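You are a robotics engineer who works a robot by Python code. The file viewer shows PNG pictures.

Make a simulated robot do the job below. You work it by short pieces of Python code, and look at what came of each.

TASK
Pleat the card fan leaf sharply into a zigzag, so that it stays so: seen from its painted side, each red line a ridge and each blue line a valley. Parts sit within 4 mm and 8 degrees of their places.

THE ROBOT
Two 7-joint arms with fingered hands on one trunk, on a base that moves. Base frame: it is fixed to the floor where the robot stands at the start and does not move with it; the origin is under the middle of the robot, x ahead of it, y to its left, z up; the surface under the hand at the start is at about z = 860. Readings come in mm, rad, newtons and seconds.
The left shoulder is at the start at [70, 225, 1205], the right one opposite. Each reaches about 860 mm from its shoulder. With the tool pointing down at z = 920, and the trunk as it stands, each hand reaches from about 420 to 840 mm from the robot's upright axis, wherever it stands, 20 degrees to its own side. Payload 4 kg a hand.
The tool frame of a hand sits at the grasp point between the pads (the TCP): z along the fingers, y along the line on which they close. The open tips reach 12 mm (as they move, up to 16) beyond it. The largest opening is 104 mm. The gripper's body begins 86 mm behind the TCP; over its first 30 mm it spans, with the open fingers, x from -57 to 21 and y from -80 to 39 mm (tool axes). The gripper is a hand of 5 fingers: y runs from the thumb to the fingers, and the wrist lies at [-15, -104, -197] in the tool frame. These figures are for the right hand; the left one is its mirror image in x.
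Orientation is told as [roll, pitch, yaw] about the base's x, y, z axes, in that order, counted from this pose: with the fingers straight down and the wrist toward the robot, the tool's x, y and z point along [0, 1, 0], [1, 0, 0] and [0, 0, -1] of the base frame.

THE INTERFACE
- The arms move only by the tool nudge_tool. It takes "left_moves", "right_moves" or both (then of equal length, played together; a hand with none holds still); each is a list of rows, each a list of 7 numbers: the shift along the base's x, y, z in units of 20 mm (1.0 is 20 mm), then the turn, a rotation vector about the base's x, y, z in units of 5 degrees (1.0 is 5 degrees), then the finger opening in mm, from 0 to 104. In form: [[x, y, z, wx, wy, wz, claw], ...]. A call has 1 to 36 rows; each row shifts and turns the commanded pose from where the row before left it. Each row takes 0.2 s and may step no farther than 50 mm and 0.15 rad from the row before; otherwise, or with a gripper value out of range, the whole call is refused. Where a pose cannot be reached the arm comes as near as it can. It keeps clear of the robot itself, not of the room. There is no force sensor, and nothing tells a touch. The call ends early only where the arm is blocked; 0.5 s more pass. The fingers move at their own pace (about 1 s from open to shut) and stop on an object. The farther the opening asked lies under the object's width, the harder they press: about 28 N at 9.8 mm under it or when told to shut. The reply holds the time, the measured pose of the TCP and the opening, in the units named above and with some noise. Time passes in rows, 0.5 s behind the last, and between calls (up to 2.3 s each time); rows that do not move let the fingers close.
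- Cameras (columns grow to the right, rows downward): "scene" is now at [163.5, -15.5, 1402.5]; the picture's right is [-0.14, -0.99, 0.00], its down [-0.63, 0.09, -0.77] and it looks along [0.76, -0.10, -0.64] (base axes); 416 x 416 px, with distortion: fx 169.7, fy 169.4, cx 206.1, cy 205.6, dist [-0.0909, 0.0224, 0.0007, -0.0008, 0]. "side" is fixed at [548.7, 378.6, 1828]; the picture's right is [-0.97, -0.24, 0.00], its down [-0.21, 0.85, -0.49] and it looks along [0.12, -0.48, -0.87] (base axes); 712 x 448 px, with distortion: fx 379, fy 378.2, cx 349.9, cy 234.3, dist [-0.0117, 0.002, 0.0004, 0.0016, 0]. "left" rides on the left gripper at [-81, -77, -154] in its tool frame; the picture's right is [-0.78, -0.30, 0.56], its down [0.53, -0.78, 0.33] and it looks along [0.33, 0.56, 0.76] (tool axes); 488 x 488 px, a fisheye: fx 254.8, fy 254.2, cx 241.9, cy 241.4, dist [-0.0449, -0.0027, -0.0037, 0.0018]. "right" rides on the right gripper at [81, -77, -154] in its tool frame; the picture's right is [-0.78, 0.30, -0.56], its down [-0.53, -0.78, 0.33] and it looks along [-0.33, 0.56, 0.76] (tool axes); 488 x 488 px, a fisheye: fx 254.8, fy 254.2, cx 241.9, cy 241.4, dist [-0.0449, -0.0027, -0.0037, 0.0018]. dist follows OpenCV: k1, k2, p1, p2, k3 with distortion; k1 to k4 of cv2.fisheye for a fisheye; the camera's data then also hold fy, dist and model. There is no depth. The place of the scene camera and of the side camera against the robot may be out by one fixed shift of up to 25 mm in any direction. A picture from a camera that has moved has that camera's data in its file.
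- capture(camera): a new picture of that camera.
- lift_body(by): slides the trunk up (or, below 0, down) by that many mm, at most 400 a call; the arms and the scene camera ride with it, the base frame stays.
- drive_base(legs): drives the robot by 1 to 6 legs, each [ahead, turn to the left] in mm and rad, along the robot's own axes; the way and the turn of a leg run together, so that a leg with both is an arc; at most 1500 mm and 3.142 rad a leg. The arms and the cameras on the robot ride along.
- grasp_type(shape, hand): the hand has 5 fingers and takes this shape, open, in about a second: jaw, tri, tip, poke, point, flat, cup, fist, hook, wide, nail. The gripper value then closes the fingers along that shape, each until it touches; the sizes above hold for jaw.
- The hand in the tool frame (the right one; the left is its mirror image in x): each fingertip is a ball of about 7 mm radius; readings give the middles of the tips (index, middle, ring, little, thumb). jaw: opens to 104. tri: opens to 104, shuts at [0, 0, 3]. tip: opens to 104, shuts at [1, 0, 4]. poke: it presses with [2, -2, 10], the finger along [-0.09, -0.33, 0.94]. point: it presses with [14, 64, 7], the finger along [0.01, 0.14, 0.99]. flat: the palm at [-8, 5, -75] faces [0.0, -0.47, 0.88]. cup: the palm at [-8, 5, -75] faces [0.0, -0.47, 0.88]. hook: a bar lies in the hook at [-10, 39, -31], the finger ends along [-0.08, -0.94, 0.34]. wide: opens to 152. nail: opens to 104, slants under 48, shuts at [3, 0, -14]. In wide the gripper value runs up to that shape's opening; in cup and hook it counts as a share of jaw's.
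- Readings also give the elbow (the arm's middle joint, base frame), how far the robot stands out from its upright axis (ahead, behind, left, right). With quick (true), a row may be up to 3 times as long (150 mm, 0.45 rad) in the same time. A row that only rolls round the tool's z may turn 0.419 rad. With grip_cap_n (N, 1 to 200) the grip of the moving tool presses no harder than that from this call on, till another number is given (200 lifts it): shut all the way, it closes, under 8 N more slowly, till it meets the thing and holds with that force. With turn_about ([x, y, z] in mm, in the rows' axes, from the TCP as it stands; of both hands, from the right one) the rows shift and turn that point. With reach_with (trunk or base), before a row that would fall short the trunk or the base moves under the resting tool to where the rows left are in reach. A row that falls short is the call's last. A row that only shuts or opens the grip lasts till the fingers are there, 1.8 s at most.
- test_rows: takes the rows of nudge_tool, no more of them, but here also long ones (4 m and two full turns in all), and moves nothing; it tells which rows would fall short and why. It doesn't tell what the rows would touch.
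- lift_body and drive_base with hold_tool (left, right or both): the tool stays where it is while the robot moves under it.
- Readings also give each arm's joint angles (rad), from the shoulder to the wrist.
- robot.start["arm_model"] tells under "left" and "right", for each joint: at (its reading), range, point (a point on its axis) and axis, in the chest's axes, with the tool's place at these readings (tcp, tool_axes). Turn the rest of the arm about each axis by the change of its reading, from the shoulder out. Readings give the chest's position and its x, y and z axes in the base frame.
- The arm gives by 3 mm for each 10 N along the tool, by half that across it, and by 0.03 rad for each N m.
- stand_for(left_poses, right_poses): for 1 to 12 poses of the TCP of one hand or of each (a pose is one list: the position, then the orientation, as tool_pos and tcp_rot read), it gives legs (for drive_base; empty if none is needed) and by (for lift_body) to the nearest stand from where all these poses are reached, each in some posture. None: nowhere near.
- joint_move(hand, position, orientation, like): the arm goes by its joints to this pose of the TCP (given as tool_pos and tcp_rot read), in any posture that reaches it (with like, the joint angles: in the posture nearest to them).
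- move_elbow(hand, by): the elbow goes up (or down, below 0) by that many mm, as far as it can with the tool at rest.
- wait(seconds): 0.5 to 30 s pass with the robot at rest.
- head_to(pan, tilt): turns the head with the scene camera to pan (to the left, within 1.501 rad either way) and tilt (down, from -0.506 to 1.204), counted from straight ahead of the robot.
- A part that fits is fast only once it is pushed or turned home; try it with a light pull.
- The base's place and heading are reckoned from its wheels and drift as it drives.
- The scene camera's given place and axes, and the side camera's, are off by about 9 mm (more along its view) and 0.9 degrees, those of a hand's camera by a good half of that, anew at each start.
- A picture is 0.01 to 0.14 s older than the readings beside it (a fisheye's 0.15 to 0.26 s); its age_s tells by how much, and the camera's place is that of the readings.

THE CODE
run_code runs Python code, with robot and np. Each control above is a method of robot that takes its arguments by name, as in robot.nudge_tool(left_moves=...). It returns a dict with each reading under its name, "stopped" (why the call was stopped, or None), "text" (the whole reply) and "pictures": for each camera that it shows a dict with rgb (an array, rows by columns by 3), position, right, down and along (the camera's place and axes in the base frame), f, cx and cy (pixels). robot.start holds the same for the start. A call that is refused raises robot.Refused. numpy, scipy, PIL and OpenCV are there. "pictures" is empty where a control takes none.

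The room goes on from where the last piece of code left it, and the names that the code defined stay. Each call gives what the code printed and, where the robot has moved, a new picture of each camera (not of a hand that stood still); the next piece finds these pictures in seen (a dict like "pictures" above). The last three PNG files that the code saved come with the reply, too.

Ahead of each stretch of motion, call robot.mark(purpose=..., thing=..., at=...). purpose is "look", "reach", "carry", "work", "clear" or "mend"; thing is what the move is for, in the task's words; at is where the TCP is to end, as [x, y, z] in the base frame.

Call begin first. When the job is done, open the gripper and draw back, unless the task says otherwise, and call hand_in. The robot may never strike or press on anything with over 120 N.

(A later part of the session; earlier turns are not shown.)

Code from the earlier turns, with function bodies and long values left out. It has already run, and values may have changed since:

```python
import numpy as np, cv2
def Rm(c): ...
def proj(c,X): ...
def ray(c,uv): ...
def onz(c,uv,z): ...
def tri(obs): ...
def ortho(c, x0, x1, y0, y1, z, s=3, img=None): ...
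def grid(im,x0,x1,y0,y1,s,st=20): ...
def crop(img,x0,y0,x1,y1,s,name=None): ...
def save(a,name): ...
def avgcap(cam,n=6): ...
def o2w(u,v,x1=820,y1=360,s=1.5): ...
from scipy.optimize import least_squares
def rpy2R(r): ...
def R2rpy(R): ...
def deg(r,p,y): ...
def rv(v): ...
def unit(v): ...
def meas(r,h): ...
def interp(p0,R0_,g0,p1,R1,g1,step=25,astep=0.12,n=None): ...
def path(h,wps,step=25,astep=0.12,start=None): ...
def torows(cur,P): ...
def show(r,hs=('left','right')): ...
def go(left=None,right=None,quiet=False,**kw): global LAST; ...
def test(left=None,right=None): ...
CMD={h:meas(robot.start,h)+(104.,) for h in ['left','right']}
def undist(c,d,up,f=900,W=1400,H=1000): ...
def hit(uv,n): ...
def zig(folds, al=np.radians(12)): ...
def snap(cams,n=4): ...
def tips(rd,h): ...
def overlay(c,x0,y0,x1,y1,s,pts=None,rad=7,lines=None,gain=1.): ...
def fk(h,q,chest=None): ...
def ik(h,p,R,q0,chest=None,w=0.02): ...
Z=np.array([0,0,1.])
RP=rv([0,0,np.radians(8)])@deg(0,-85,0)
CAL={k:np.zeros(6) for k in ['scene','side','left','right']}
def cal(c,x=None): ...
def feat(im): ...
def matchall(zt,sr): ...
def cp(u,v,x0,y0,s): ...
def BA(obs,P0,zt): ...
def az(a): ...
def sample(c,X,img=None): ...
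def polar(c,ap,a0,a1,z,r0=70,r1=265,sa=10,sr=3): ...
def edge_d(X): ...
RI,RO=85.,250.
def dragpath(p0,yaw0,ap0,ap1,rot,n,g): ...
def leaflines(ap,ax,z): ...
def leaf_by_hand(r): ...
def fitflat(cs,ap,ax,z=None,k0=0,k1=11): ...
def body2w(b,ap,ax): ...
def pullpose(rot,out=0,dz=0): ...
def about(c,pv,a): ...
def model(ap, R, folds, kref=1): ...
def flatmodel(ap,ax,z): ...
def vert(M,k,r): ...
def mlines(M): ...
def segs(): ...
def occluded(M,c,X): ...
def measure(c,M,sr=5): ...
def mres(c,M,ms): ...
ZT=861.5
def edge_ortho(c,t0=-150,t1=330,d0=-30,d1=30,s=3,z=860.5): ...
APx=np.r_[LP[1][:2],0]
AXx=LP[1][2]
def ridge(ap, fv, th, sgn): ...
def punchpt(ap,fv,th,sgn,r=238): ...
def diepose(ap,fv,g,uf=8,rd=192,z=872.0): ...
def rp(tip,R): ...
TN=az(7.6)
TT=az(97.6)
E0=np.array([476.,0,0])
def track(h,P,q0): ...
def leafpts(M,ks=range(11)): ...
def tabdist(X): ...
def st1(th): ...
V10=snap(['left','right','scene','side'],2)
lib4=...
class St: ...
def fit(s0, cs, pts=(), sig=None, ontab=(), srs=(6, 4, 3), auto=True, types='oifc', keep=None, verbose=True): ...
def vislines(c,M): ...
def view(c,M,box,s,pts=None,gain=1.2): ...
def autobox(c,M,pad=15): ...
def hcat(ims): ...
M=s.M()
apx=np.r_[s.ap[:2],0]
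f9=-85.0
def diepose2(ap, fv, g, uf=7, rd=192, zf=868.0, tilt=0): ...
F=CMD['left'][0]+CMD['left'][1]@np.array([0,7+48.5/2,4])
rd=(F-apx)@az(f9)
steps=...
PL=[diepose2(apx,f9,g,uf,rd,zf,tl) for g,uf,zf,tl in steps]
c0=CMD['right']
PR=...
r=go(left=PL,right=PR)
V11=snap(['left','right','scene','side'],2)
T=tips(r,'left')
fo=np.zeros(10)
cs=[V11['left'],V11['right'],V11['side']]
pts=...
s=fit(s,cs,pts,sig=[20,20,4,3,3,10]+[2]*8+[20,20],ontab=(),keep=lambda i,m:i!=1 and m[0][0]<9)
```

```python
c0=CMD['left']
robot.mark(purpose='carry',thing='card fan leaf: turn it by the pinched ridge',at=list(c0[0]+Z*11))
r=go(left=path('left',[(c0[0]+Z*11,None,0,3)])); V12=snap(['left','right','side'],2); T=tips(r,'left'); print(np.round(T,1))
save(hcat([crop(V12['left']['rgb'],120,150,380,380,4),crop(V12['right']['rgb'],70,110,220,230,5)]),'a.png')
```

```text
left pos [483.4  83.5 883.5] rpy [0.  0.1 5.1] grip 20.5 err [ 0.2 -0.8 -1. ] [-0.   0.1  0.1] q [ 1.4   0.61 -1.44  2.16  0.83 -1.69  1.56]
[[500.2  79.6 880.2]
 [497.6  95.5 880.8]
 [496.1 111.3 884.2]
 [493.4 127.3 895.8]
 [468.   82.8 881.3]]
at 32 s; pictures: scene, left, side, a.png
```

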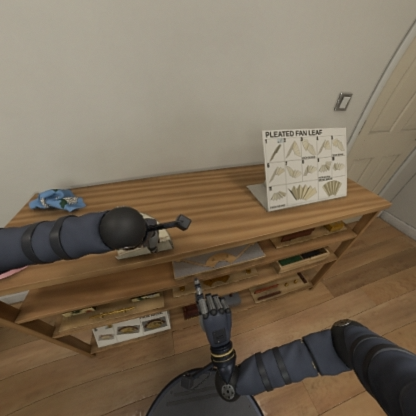

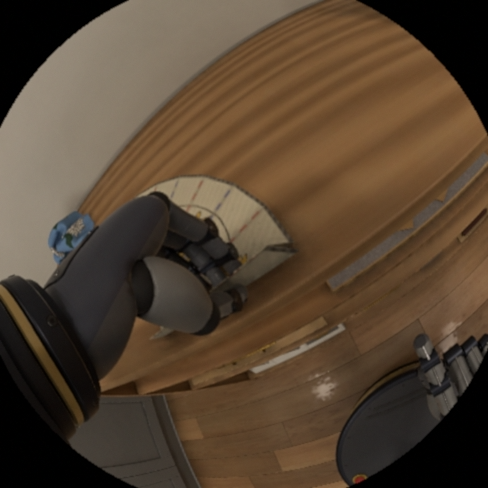

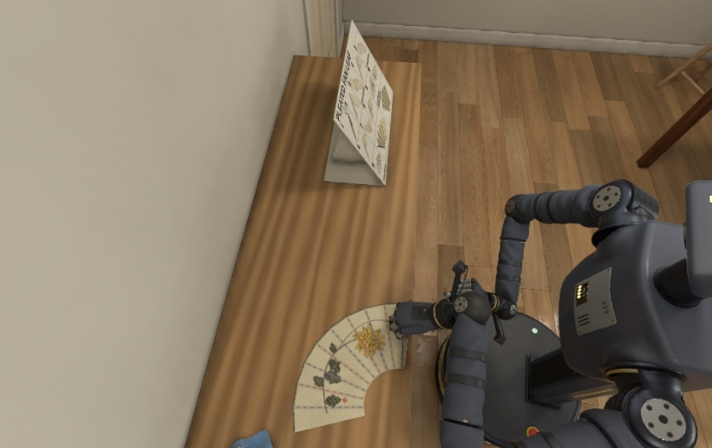

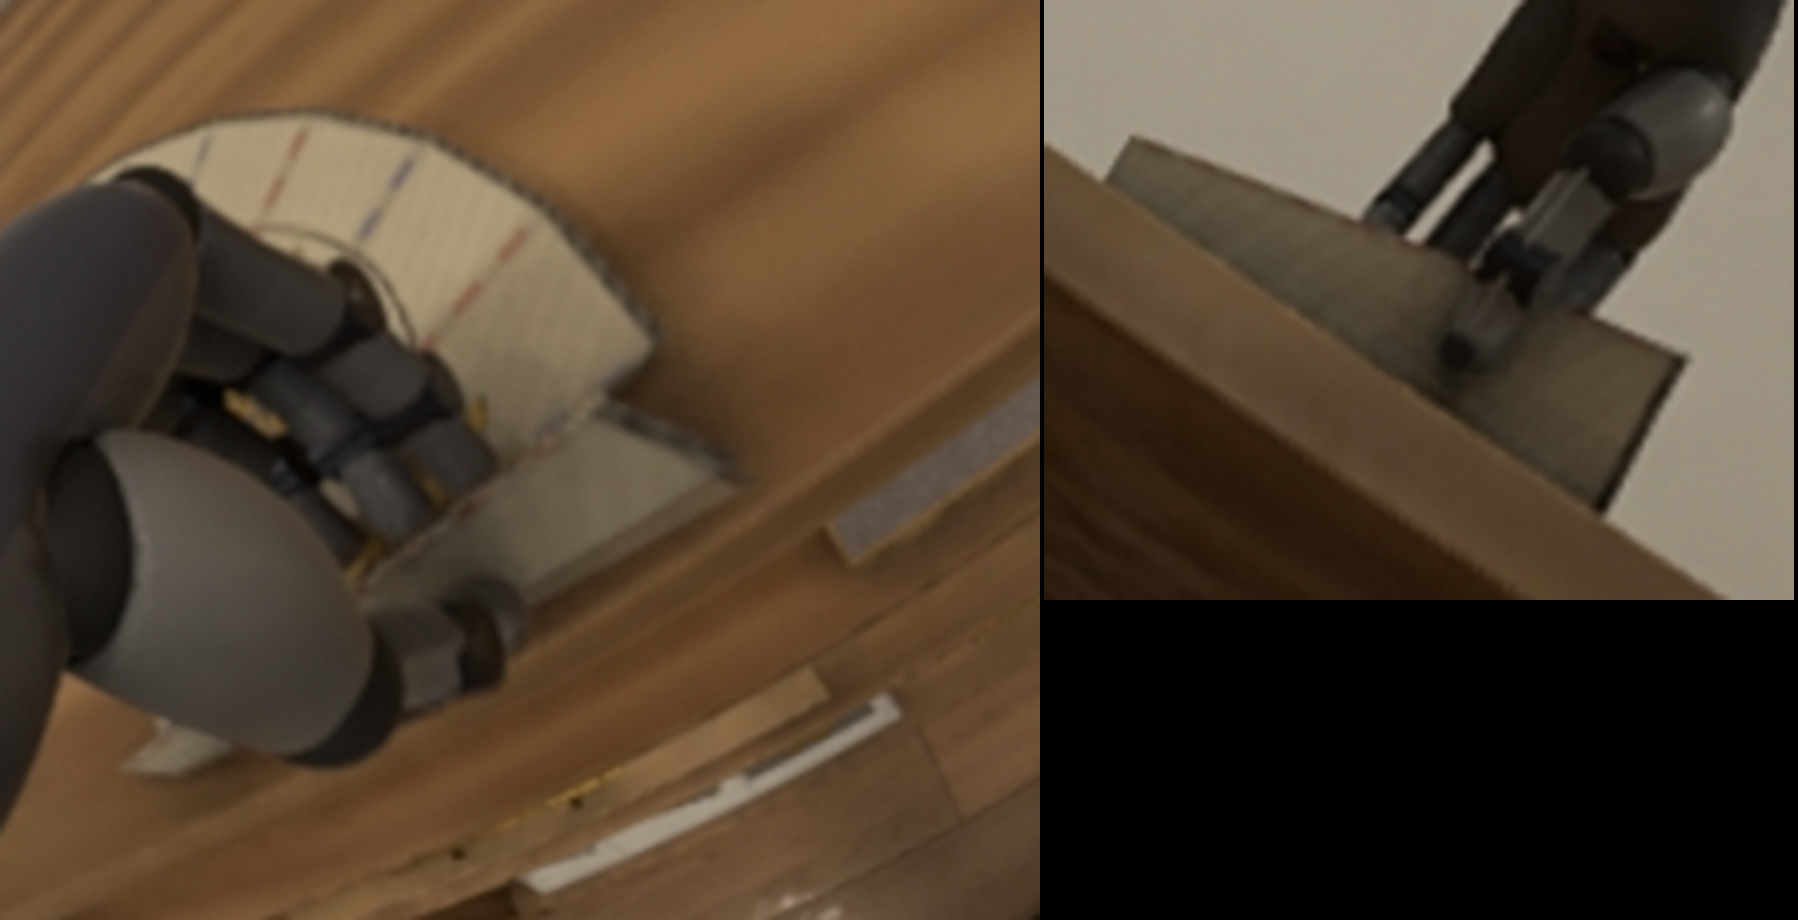

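```python
V12=snap(['left','right','side'],3); rr=robot.capture(camera='scene'); print(rr['text'])
save(hcat([crop(V12['left']['rgb'],120,150,380,380,4),crop(V12['right']['rgb'],70,110,220,230,5)]),'a.png')
```

```text
taken
at 32 s; pictures: a.png
```

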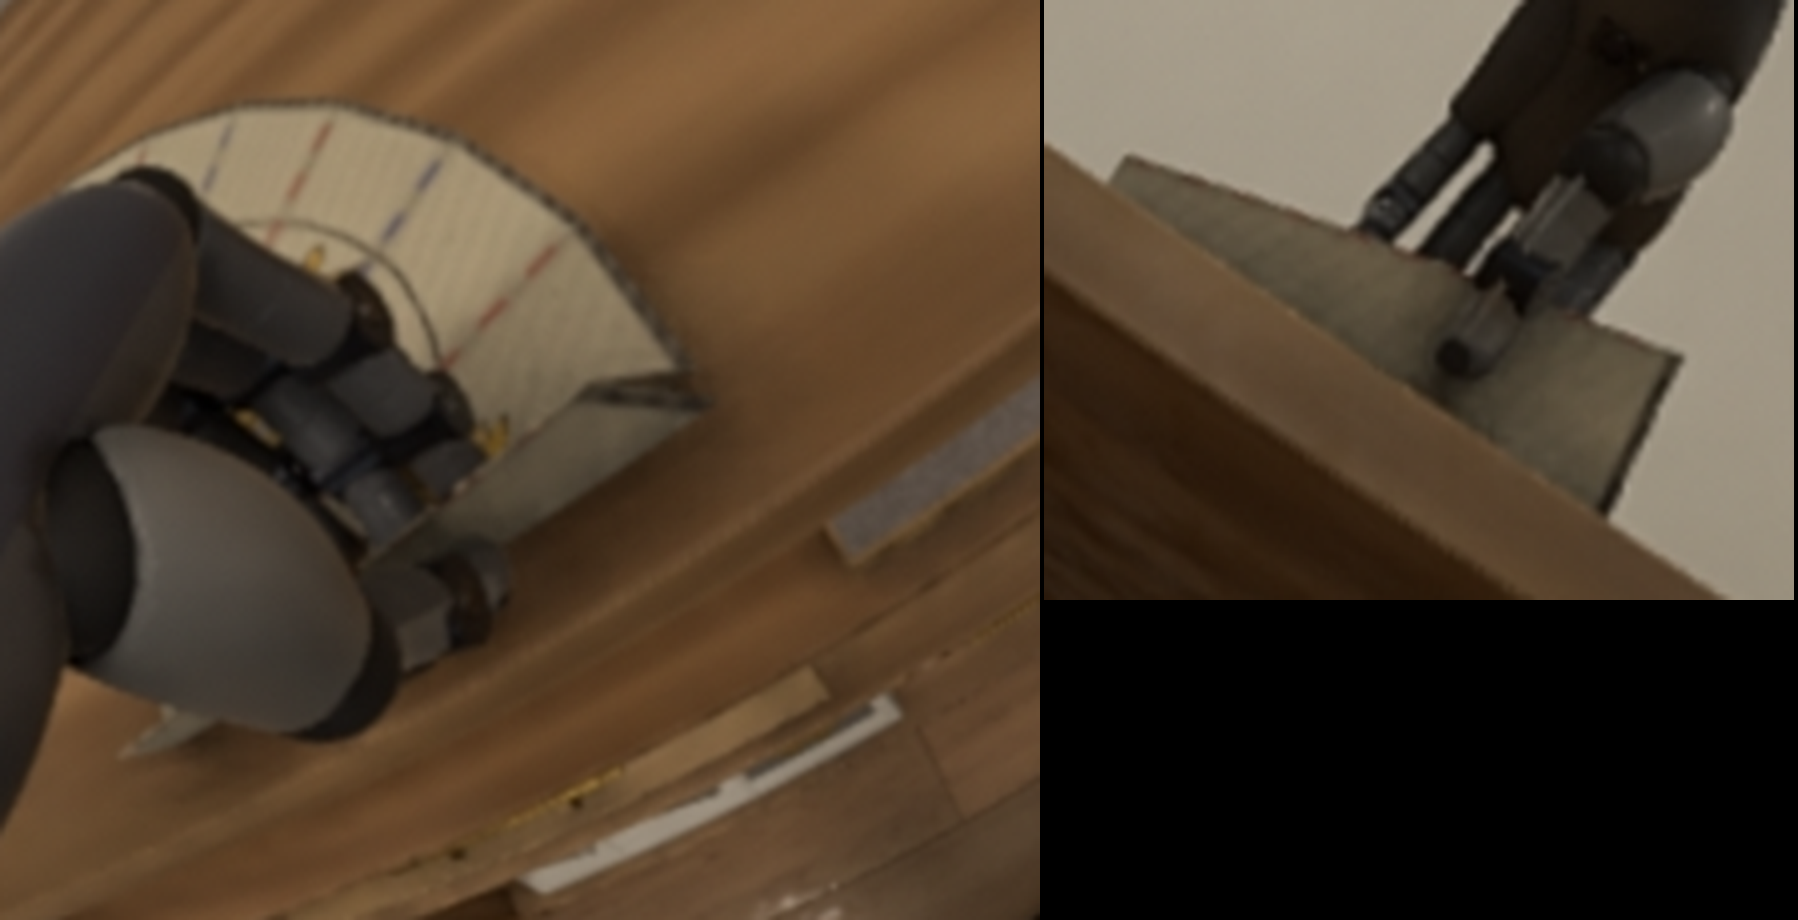

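```python
fo=np.zeros(10); fo[8]=-85; fo[9]=168
s=St([463,278,ZT+2],rv([0,0,np.radians(24)]),fo)
cs=[V12['left'],V12['right'],V12['side']]
pts=[(0,9,RO,cp(694,372,120,150,4)),(0,10,RO,cp(590,382,120,150,4)),(0,11,RO,cp(714,407,120,150,4)),(0,10,RI,cp(120,755,120,150,4)),(1,10,RI,cp(1128-1044,155,70,110,5)),(1,10,RO,cp(1686-1044,357,70,110,5)),(0,8,RO,cp(578,218,120,150,4)),(0,7,RO,cp(452,140,120,150,4)),(0,6,RO,cp(340,102,120,150,4))]
s=fit(s,cs,pts,sig=[20,20,8,4,4,10]+[3]*8+[20,20],ontab=(),keep=lambda i,m:i!=1 and m[0][0]<9); s12=s
save(hcat([view(s.C[0],s.M(),(120,150,380,380),4,T),view(s.C[2],s.M(),(280,290,430,445),5)]),'a.png')
```

```text
apex [463.  280.2 860.9] edge_d 24.1 folds [  0.    0.3   0.2   0.1  -0.9   0.5  -1.8  -3.1 -64.9 171.4]
 azim [ 26.4  14.4   2.4  -9.6 -21.6 -33.6 -45.6 -57.6 -69.6 -81.6 -85.8 -83.3]
 z_out [-0.8 -0.6 -0.3 -0.4 -0.6 -0.9 -0.4 -0.3  1.4  5.8 54.4  3.6]
 z_in [-0.7 -0.6 -0.5 -0.5 -0.6 -0.7 -0.5 -0.5  0.1  1.6 18.1  0.9]
 d_out [260.8 272.4 273.1 262.9 242.3 212.2 173.8 128.9  79.5  27.8   9.6  20.3]
 sd folds [2.6 2.6 2.4 2.1 1.7 1.3 1.4 1.3 1.2 0.6] rms 0.48 [19, 0, 58]
 pt res [0.4 0.5 0.9 0.3 0.5 0.5 0.3 1.4 0.1]
at 32 s; pictures: a.png
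```

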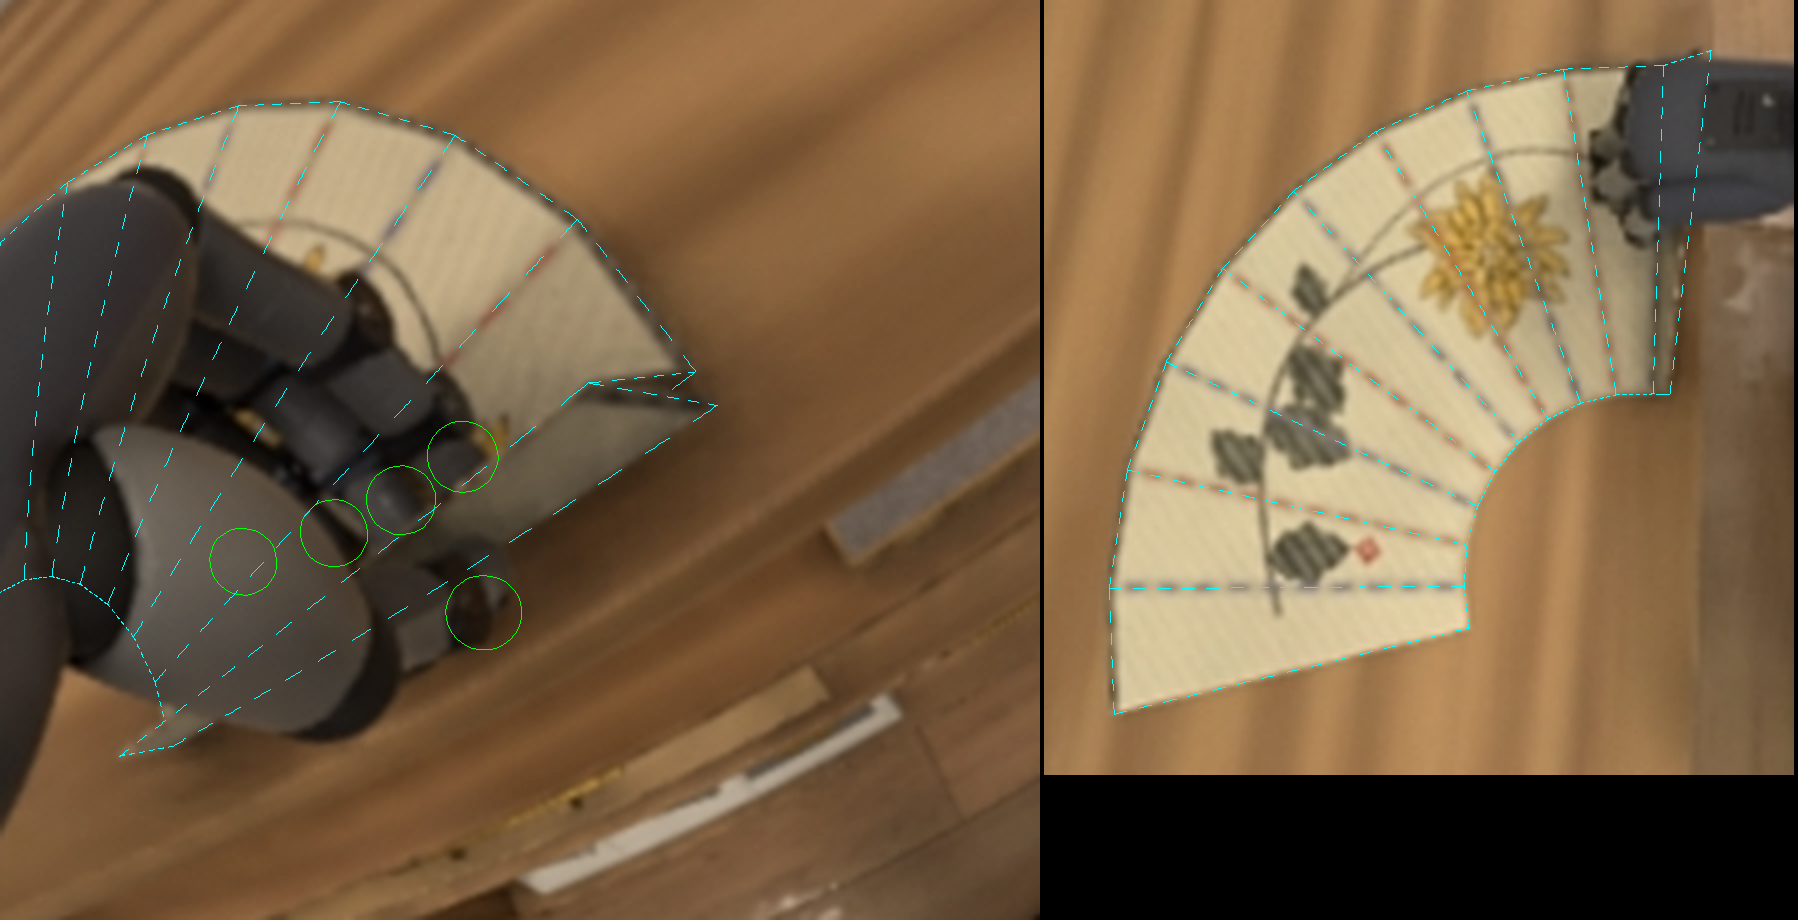

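```python
c0=CMD['left']; ap0=np.r_[s.ap[:2],0]; rot=-172.4+69.6; AP1=E0+TT*35+TN*221
p1=AP1+rv([0,0,np.radians(rot)])@(c0[0]-ap0); print(p1)
ss=lambda t:(t*t*(3-2*t))*.5+t*.5
PL=[(c0[0]+(p1-c0[0])*min(1,2.5*t),rv([0,0,np.radians(rot*ss(t))])@c0[1],0) for t in np.arange(1,21)/20]
PL+=path('left',[(p1-Z*4,None,0,1)],start=PL[-1])
robot.mark(purpose='carry',thing='card fan leaf: turn it by the pinched ridge',at=list(PL[-1][0]))
print(test(left=PL).split('\n')[0]); r=go(left=PL); V13=snap(['left','side'],2)
Mr=rv([0,0,np.radians(rot)]); s=St(np.r_[AP1[:2],ZT],Mr@s12.R,s12.fo)
s=fit(s,[V13['left'],V13['side']],sig=[10,10,3,2,2,5]+[2]*8+[5,5],keep=lambda i,m:m[0][0]<9,srs=(8,5,3)); s13=s
save(hcat([view(s.C[0],s.M(),(120,150,380,380),4,tips(r,'left')),view(s.C[1],s.M(),(260,190,440,345),4)]),'a.png')
```

```text
[494.97443291  87.54213155 884.5       ]
every row is in reach
left pos [494.8  85.5 880.6] rpy [  0.2  -0.2 -97.6] grip 2.8 err [-0.2 -2.   0.1] [-0.2 -0.1  0.2] q [ 1.35  0.72 -1.33  1.69  1.87 -1.22 -0.82]
apex [693.5  96.5 861.4] edge_d 228.3 folds [  0.   -0.   -0.   -0.1  -1.    1.2  -0.8  -3.1 -64.9 171.4]
 azim [ -68.1  -80.1  -92.1 -104.1 -116.1 -128.1 -140.1 -152.1 -164.1 -176.1  179.4 -177.8]
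 z_out [-0.5 -0.5 -0.4 -0.3 -0.1  0.1  1.3  1.3  1.9  5.2 53.4  2.9]
 z_in [-0.2 -0.2 -0.2 -0.1 -0.1  0.   0.4  0.4  0.6  1.7 18.1  0.9]
 d_out [290.  238.2 186.1 135.8  89.5  49.3  17.   -6.2 -19.  -21.1 -13.4 -20.5]
 sd folds [1.6 1.7 1.7 1.6 1.6 1.4 1.5 2.  5.  5. ] rms 0.57 [10, 46]
at 37 s; pictures: scene, left, side, a.png
```

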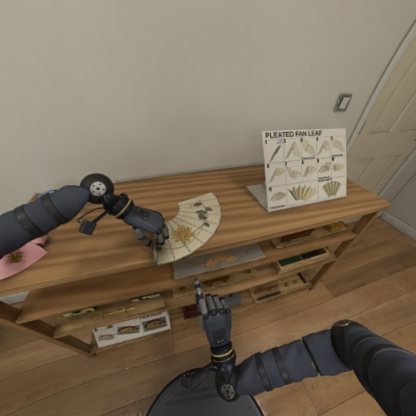

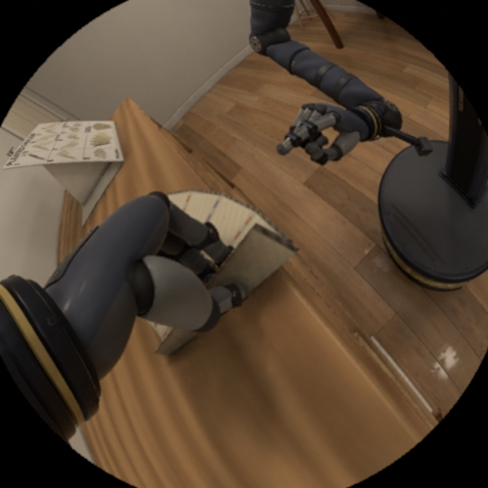

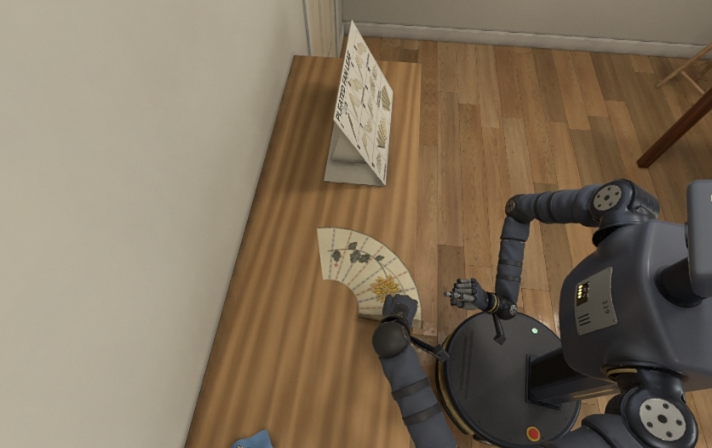

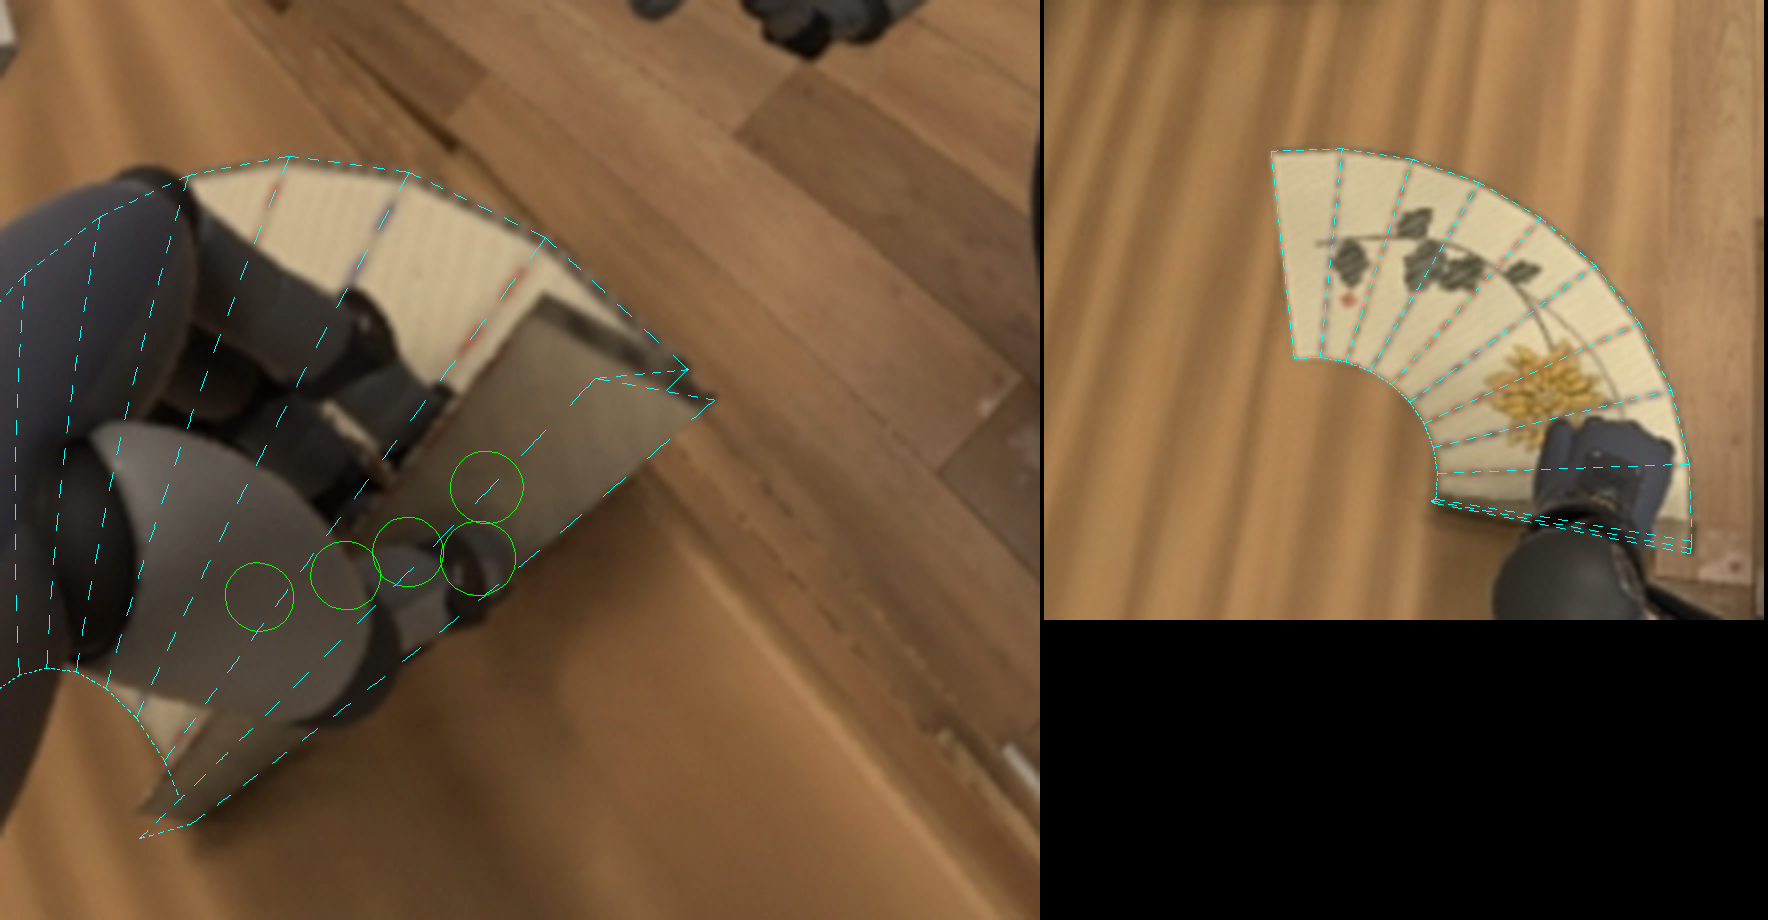

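```python
pts=[(0,10,RO,cp(543,293,120,150,4)),(0,11,RO,cp(716,402,120,150,4)),(0,10,RI,cp(138,812,120,150,4)),(0,11,RI,cp(187,820,120,150,4))]
s=fit(s13,[V13['left'],V13['side']],pts,sig=[10,10,3,2,2,5]+[2]*8+[25,15],keep=lambda i,m:m[0][0]<8,srs=(4,3)); s13=s
c0=CMD['left']; ap0=np.r_[s.ap[:2],0]; rot=-7.; AP1=ap0-TN*8
Mr=rv([0,0,np.radians(rot)]); p1=AP1+Mr@(c0[0]-ap0)
PL=path('left',[(p1-Z*1,Mr@c0[1],0,3)])
robot.mark(purpose='carry',thing='card fan leaf: turn it by the pinched ridge',at=list(PL[-1][0]))
r=go(left=PL)
c0=CMD['left']
PL=path('left',[(c0[0]+Z*3,None,24,2),(c0[0]+Z*14,None,48,2),(c0[0]+Z*42,None,66,3)])
robot.mark(purpose='clear',thing='card fan leaf',at=list(PL[-1][0]))
r=go(left=PL); V14=snap(['left','side','scene','right'],2)
save(hcat([crop(V14['left']['rgb'],120,150,380,380,4),crop(V14['side']['rgb'],300,210,440,345,5)]),'a.png')
```

```text
apex [693.2  96.3 861.7] edge_d 228.0 folds [  0.2   0.    0.   -0.1  -1.1   1.7   0.3  -2.4 -85.9 170.3]
 azim [ -67.8  -79.8  -91.8 -103.8 -115.8 -127.8 -139.8 -151.8 -163.8 -175.8 -176.3 -177.9]
 z_out [-0.8 -1.  -1.3 -1.5 -1.7 -1.8 -0.7 -1.1 -1.8 -0.2 51.7  0.1]
 z_in [-0.1 -0.2 -0.3 -0.4 -0.4 -0.4 -0.1 -0.2 -0.5  0.1 17.7  0.2]
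 d_out [290.8 239.1 187.  136.6  90.2  49.8  17.3  -6.1 -19.2 -21.6 -16.1 -20.9]
 sd folds [1.6 1.7 1.7 1.7 1.6 1.5 1.5 1.8 3.  1.7] rms 0.45 [10, 51]
 pt res [0.1 0.4 1.7 1.2]
left pos [489.3 108.7 879.8] rpy [   0.1   -0.1 -104.9] grip 2.4 err [ 1.8 -2.   0.3] [-0.1 -0.1 -0.1] q [ 1.34  0.74 -1.31  1.67  1.94 -1.31 -0.98]
left pos [488.4 109.5 922.7] rpy [   0.     0.  -104.9] grip 62.6 err [ 0.9 -1.2  1.2] [ 0.   0.  -0.1] q [ 1.41  0.74 -1.28  1.67  1.98 -1.36 -0.93]
at 40 s; pictures: scene, left, side, a.png
```

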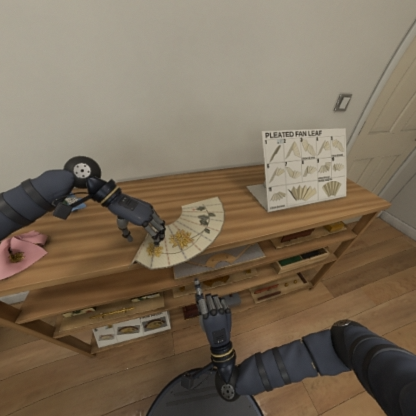

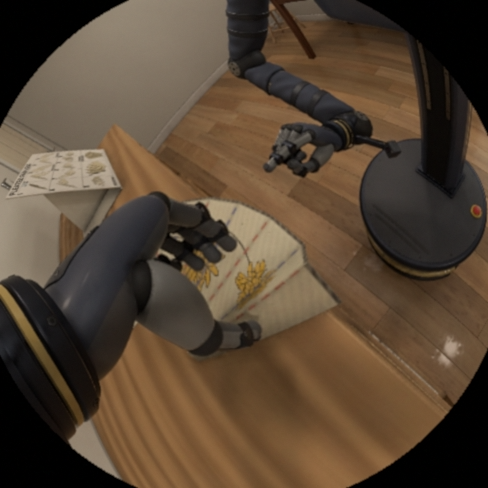

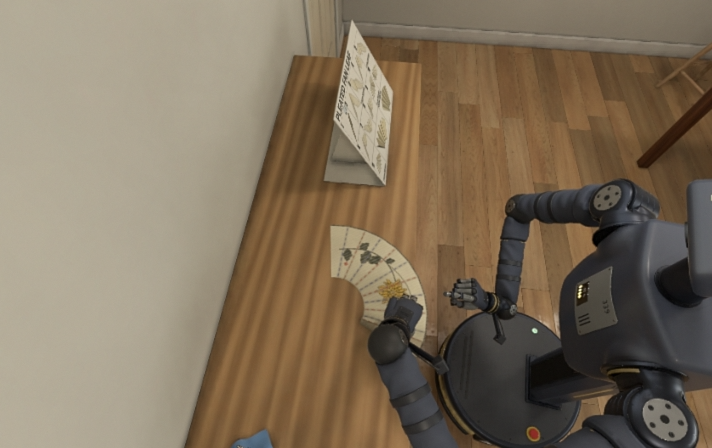

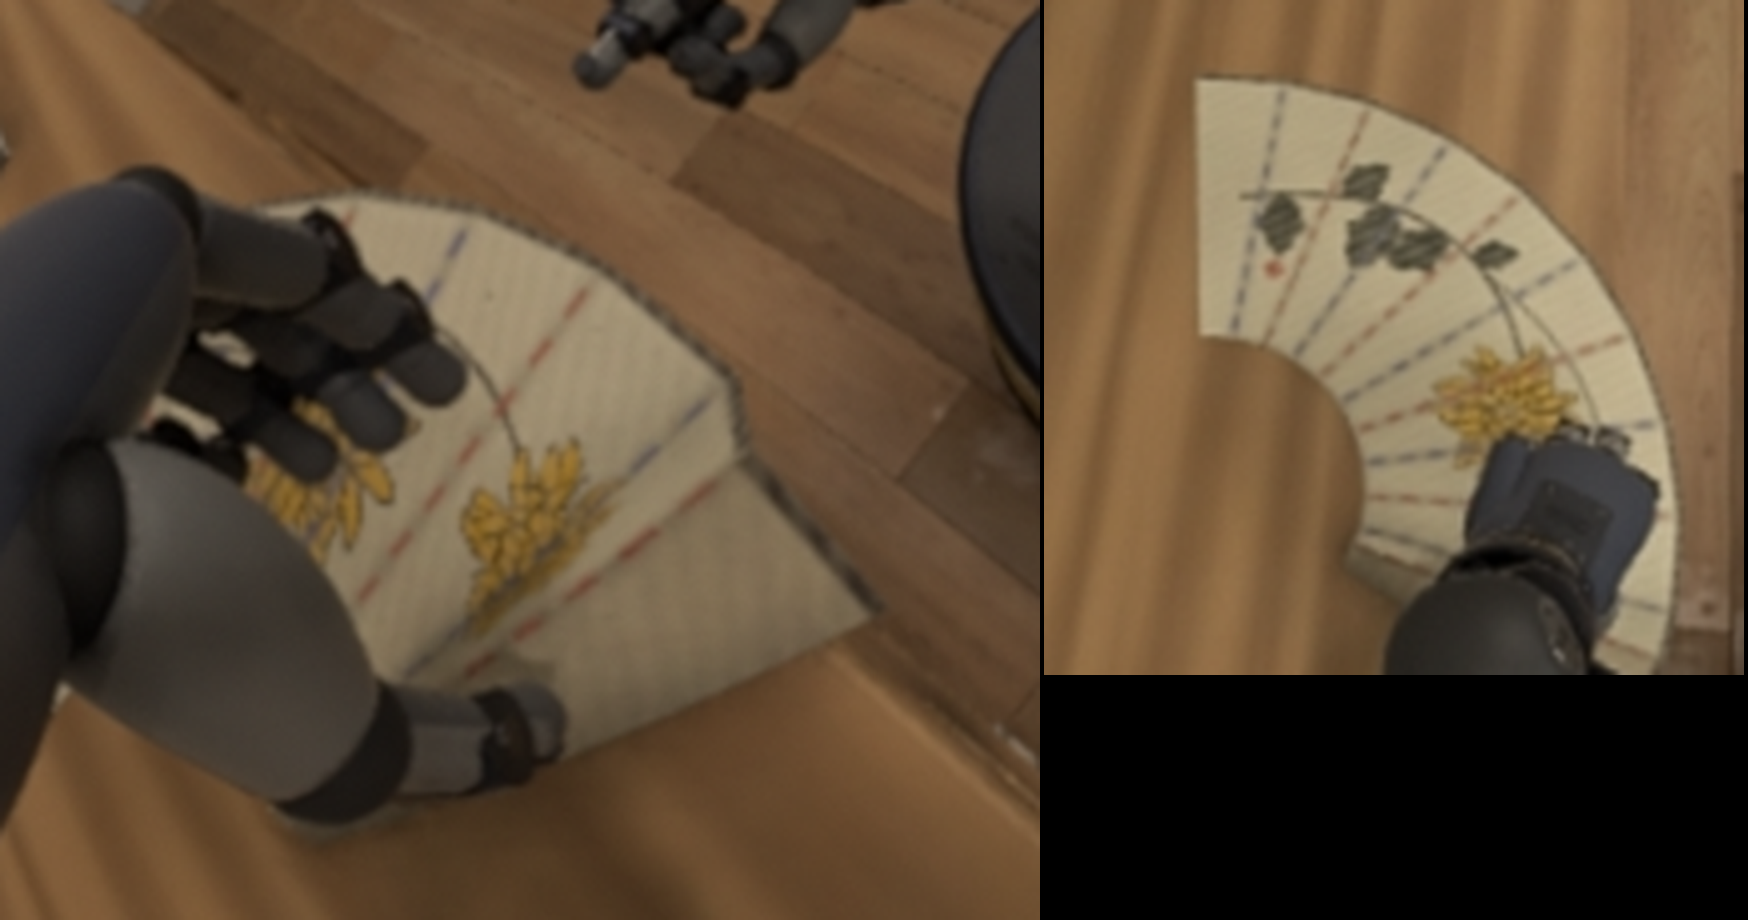

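```python
V14=snap(['left','side','scene'],3)
fo=np.zeros(10); fo[8]=-38; fo[9]=76
s=St([685,97,ZT],rv([0,0,np.radians(-74)]),fo)
cs=[V14['left'],V14['side'],V14['scene']]
pts=[(0,9,RO,cp(738,381,120,150,4)),(0,10,RO,cp(752,458,120,150,4)),(0,11,RO,cp(886,609,120,150,4)),(0,8,RO,cp(606,266,120,150,4)),(0,7,RO,cp(478,208,120,150,4)),(1,0,RO,cp(1196-1044,75,300,210,5)),(1,0,RI,cp(1201-1044,335,300,210,5))]
s=fit(s,cs,pts,sig=[20,20,4,2,2,10]+[2]*7+[4,25,25],ontab=(0,)); s14=s
save(hcat([view(s.C[0],s.M(),(120,150,380,380),4),view(s.C[2],s.M(),(125,190,235,280),7)]),'a.png')
```

```text
apex [681.4  86.9 861.6] edge_d 215.1 folds [ -0.9  -1.2   0.9   0.5   0.1  -0.1  -0.7  -1.4 -45.7 102.4]
 azim [ -74.   -86.   -98.  -110.  -122.  -134.  -146.  -158.  -170.   178.   169.8  163.1]
 z_out [-0.1 -1.  -1.   0.1  0.3  0.2 -0.1 -0.3  0.2  1.9 40.2 -3. ]
 z_in [ 0.  -0.3 -0.3  0.1  0.1  0.1 -0.  -0.1  0.1  0.7 13.7 -1. ]
 d_out [251.6 199.4 147.8  99.3  55.7  19.2  -8.8 -27.  -34.7 -31.4 -19.9 -12.3]
 sd folds [1.5 1.5 1.6 1.6 1.5 1.4 1.3 1.5 1.4 0.9] rms 0.52 [26, 62, 57]
 pt res [1.  0.5 0.2 0.3 0.3 0.1 0.4]
at 40 s; pictures: a.png
```

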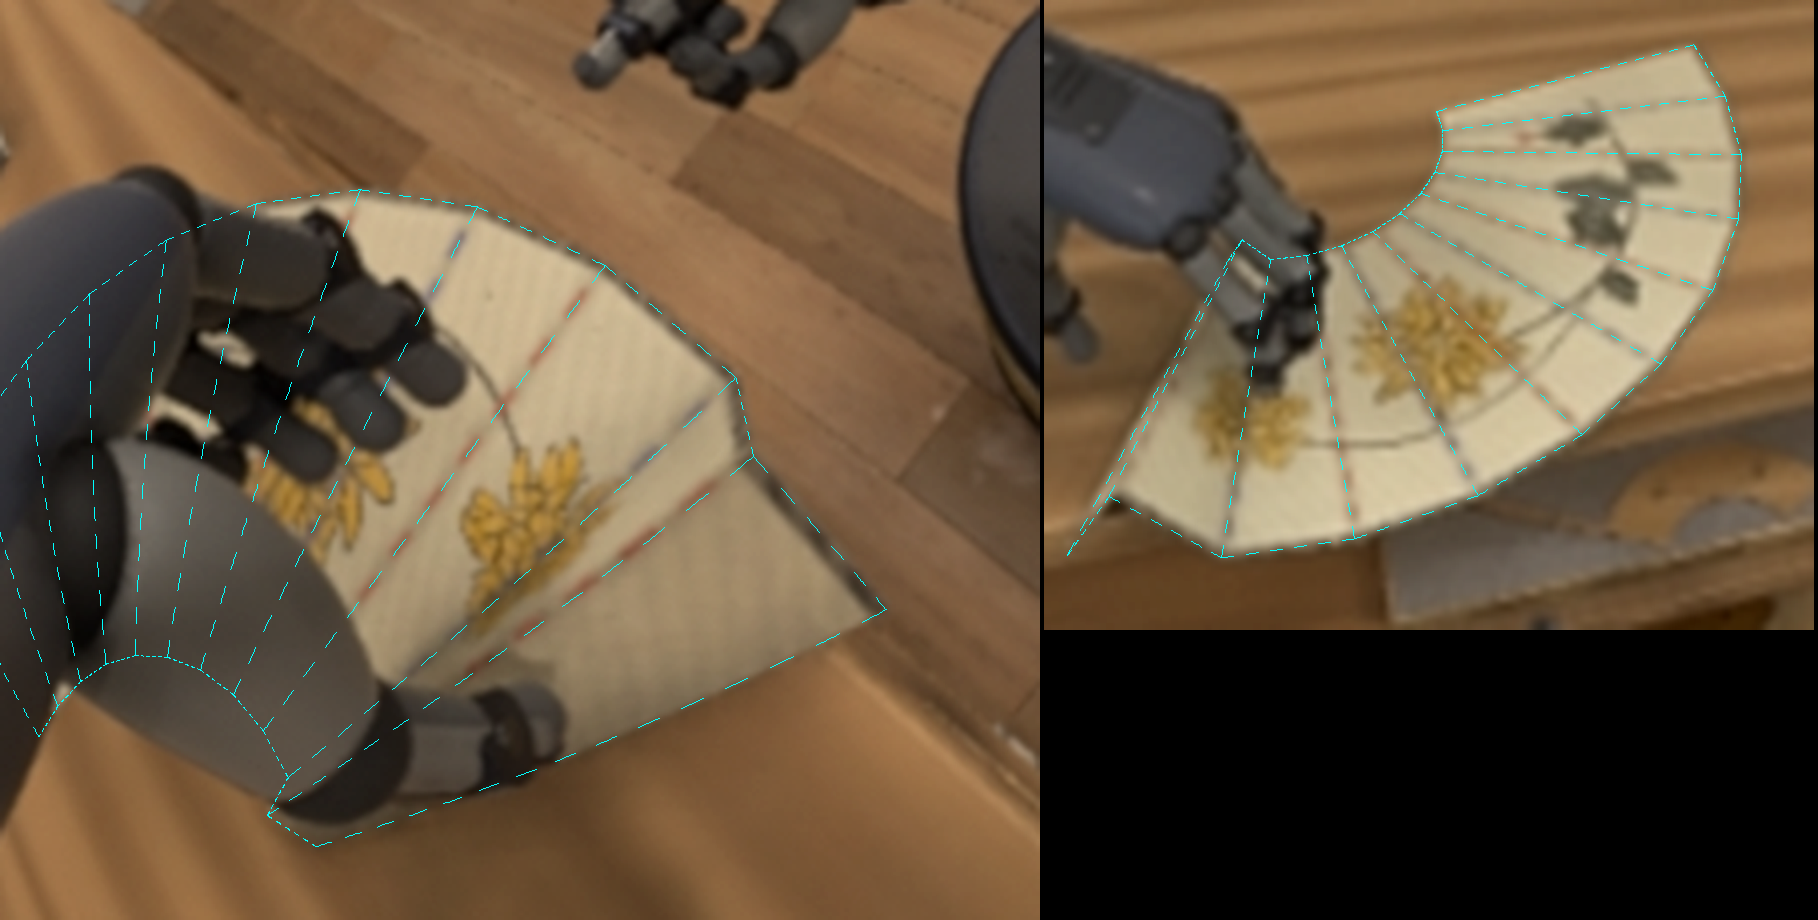

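```python
tipR=np.array([13.8,61,1.])
def azim(v): return np.degrees(np.arctan2(v[1],v[0]))
def diepose3(ap,f0,th,tho,rt=195,cl=.5,hf=None,ht=None):
    b=ridge(ap,f0,th,1)[1]; f1=f0+2*b; t,o=np.radians([th,tho])
    u,h=np.linalg.solve([[-np.sin(t),np.cos(t)],[np.sin(o),np.cos(o)]],[7+cl,7+cl])
    if ht is not None: h=min(h,ht); u=(h*np.cos(t)-7-cl)/np.sin(t)
    Tc=np.r_[ap[:2],ZT]+az(f0)*rt+az(f0+90)*u+Z*h
    hf=7+cl if hf is None else hf
    uf=max(2,(7+cl-hf*np.cos(t))/max(np.sin(t),1e-3)) if hf==7+cl else (7+cl-hf*np.cos(t))/np.sin(t)
    F=np.r_[ap[:2],ZT]+az(f1)*((Tc-np.r_[ap[:2],ZT])@az(f1))+az(f1+90)*uf+Z*hf
    d=F-Tc; L=np.linalg.norm(d); tilt=np.degrees(np.arcsin(-(d[2]+.8)/L))
    R=rv([0,0,np.radians(f1+90)])@deg(0,tilt,0); g=max(0,L-14.5)
    return (F+Tc)/2-R@np.array([0,0,3.6]),R,g
def cycle(s,k,rt=195):
    # k: index of the ridge to form
    M=s.M(); ap=np.r_[s.ap[:2],0]; f0=azim(M[1][k])-12; tho=np.degrees(np.arccos(abs(M[2][k+1][2])))
    RPk=rv([0,0,np.radians(f0+180+8)])@deg(0,-88,0)
    ths=[0,10,20,28,35,41,47,52,57]
    L=[diepose3(ap,f0,th,tho,rt) for th in ths]; L[1]=(L[0][0],L[0][1],L[0][2])
    Rr=[rp(punchpt(ap,f0,th,1,235),RPk) for th in ths]
    L2=[diepose3(ap,f0,th,tho,rt,hf=hf,ht=15) for th,hf in [(63,9.5),(70,12),(77,14),(84,14.5)]]
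    L2+=[(L2[-1][0],L2[-1][1],0)]
    e=az(f0+6); c=Rr[-1]
    R2=[(c[0]+e*10-Z*1,RPk,0),(c[0]+e*30-Z*3,RPk,0),(c[0]+e*42-Z*18,RPk,0),(c[0]+e*42-Z*34,RPk,0),(c[0]+e*42-Z*44,RPk,0)]
    print('f0',round(f0,1),'tho',round(tho,1),'g',np.round([x[2] for x in L+L2],1),'tip d',np.round(edge_d(Rr[0][0]+RPk@tipR),1))
    return L,Rr,L2,R2
L,Rr,L2,R2=cycle(s,8)
c0=CMD['left']
AL_=path('left',[(L[0][0]+Z*50,L[0][1],L[0][2],4),(L[0][0]+Z*14,None,None,2),L[0]+(2,)])
AR_=path('right',[(Rr[0][0]-Z*14-TN*15,Rr[0][1],0,6),(Rr[0][0]-Z*8,None,0,2)])
t=test(left=AL_+L+L2,right=AR_+Rr+R2); print(t.split('\n')[0])
robot.mark(purpose='reach',thing='card fan leaf: second red line',at=list(L[0][0]))
if t.startswith('every'):
    r=go(left=AL_,right=AR_); V15=snap(['left','right'],2); T=np.r_[tips(r,'left'),tips(r,'right')[[0]]]; print(np.round(T,1),np.round(punchpt(s.ap,azim(s.M()[1][8])-12,0,1,235),1))
    save(hcat([view(cal(V15['left']),s.M(),(120,120,400,400),4,T),view(cal(V15['right']),s.M(),(130,120,340,300),3,T)]),'a.png')
```

```text
f0 -182.0 tho 47.6 g [63.8 63.8 60.4 56.7 52.8 48.8 44.2 39.9 35.3 28.2 20.2 12.8  6.1  0. ] tip d -19.7
every row is in reach
Traceback (most recent call last):
  File "code39", line 35, in <module>
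    r=go(left=AL_,right=AR_); V15=snap(['left','right'],2); T=np.r_[tips(r,'left'),tips(r,'right')[[0]]]; print(np.round(T,1),np.round(punchpt(s.ap,azim(s.M()[1][8])-12,0,1,235),1))
Refused: row 1 steps farther than a row can; nothing moved
at 40 s; pictures: scene, side
```

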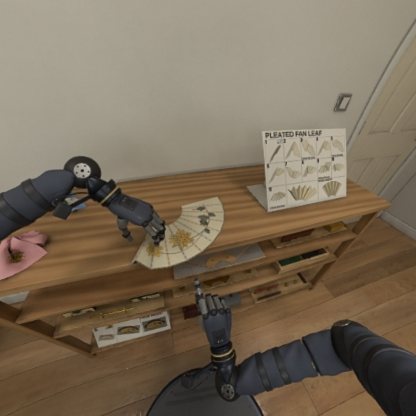

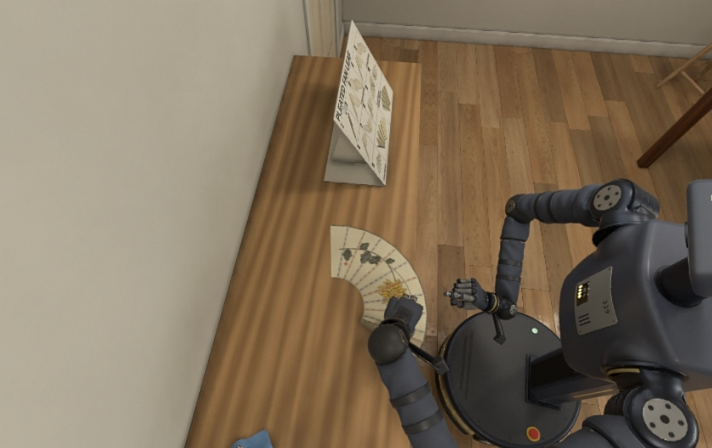

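```python
AL_=path('left',[(L[0][0]+Z*48,L[0][1],L[0][2]),(L[0][0]+Z*14,None,None,2),L[0]+(2,)],astep=.14)
AR_=path('right',[(Rr[0][0]-Z*14-TN*15,Rr[0][1],0,len(AL_)-2),(Rr[0][0]-Z*8,None,0,2)])
r=go(left=AL_,right=AR_); V15=snap(['left','right'],2); T=np.r_[tips(r,'left'),tips(r,'right')[[0]]]; print(np.round(T,1),np.round(punchpt(s.ap,azim(s.M()[1][8])-12,0,1,235),1))
save(hcat([view(cal(V15['left']),s.M(),(120,120,400,400),4,T),view(cal(V15['right']),s.M(),(130,120,340,300),3,T)]),'a.png')
```

```text
left pos [501.7  53.6 872.2] rpy [ -0.2  -0.4 -68.2] grip 63.2 err [ 0.6 -0.5 -0.4] [ 0.1  0.2 -0.2] q [ 1.4   0.73 -1.45  1.87  1.5  -0.96 -0.07]
right pos [447.7  30.5 785.6] rpy [  4.  -87.9   2.4] grip 95.9 err [-0.6 -1.5  0.5] [0.1 0.1 0.4] q [ 0.49  0.26 -1.68  1.49 -1.7  -1.64  1.96]
[[510.7  14.3 868.8]
 [526.4  21.7 867.7]
 [542.4  27.6 871.8]
 [557.   30.9 884.9]
 [486.5  91.6 869.4]
 [448.2  44.4 848.2]] [450.   46.1 854. ]
at 42 s; pictures: scene, right, left, side, a.png
```

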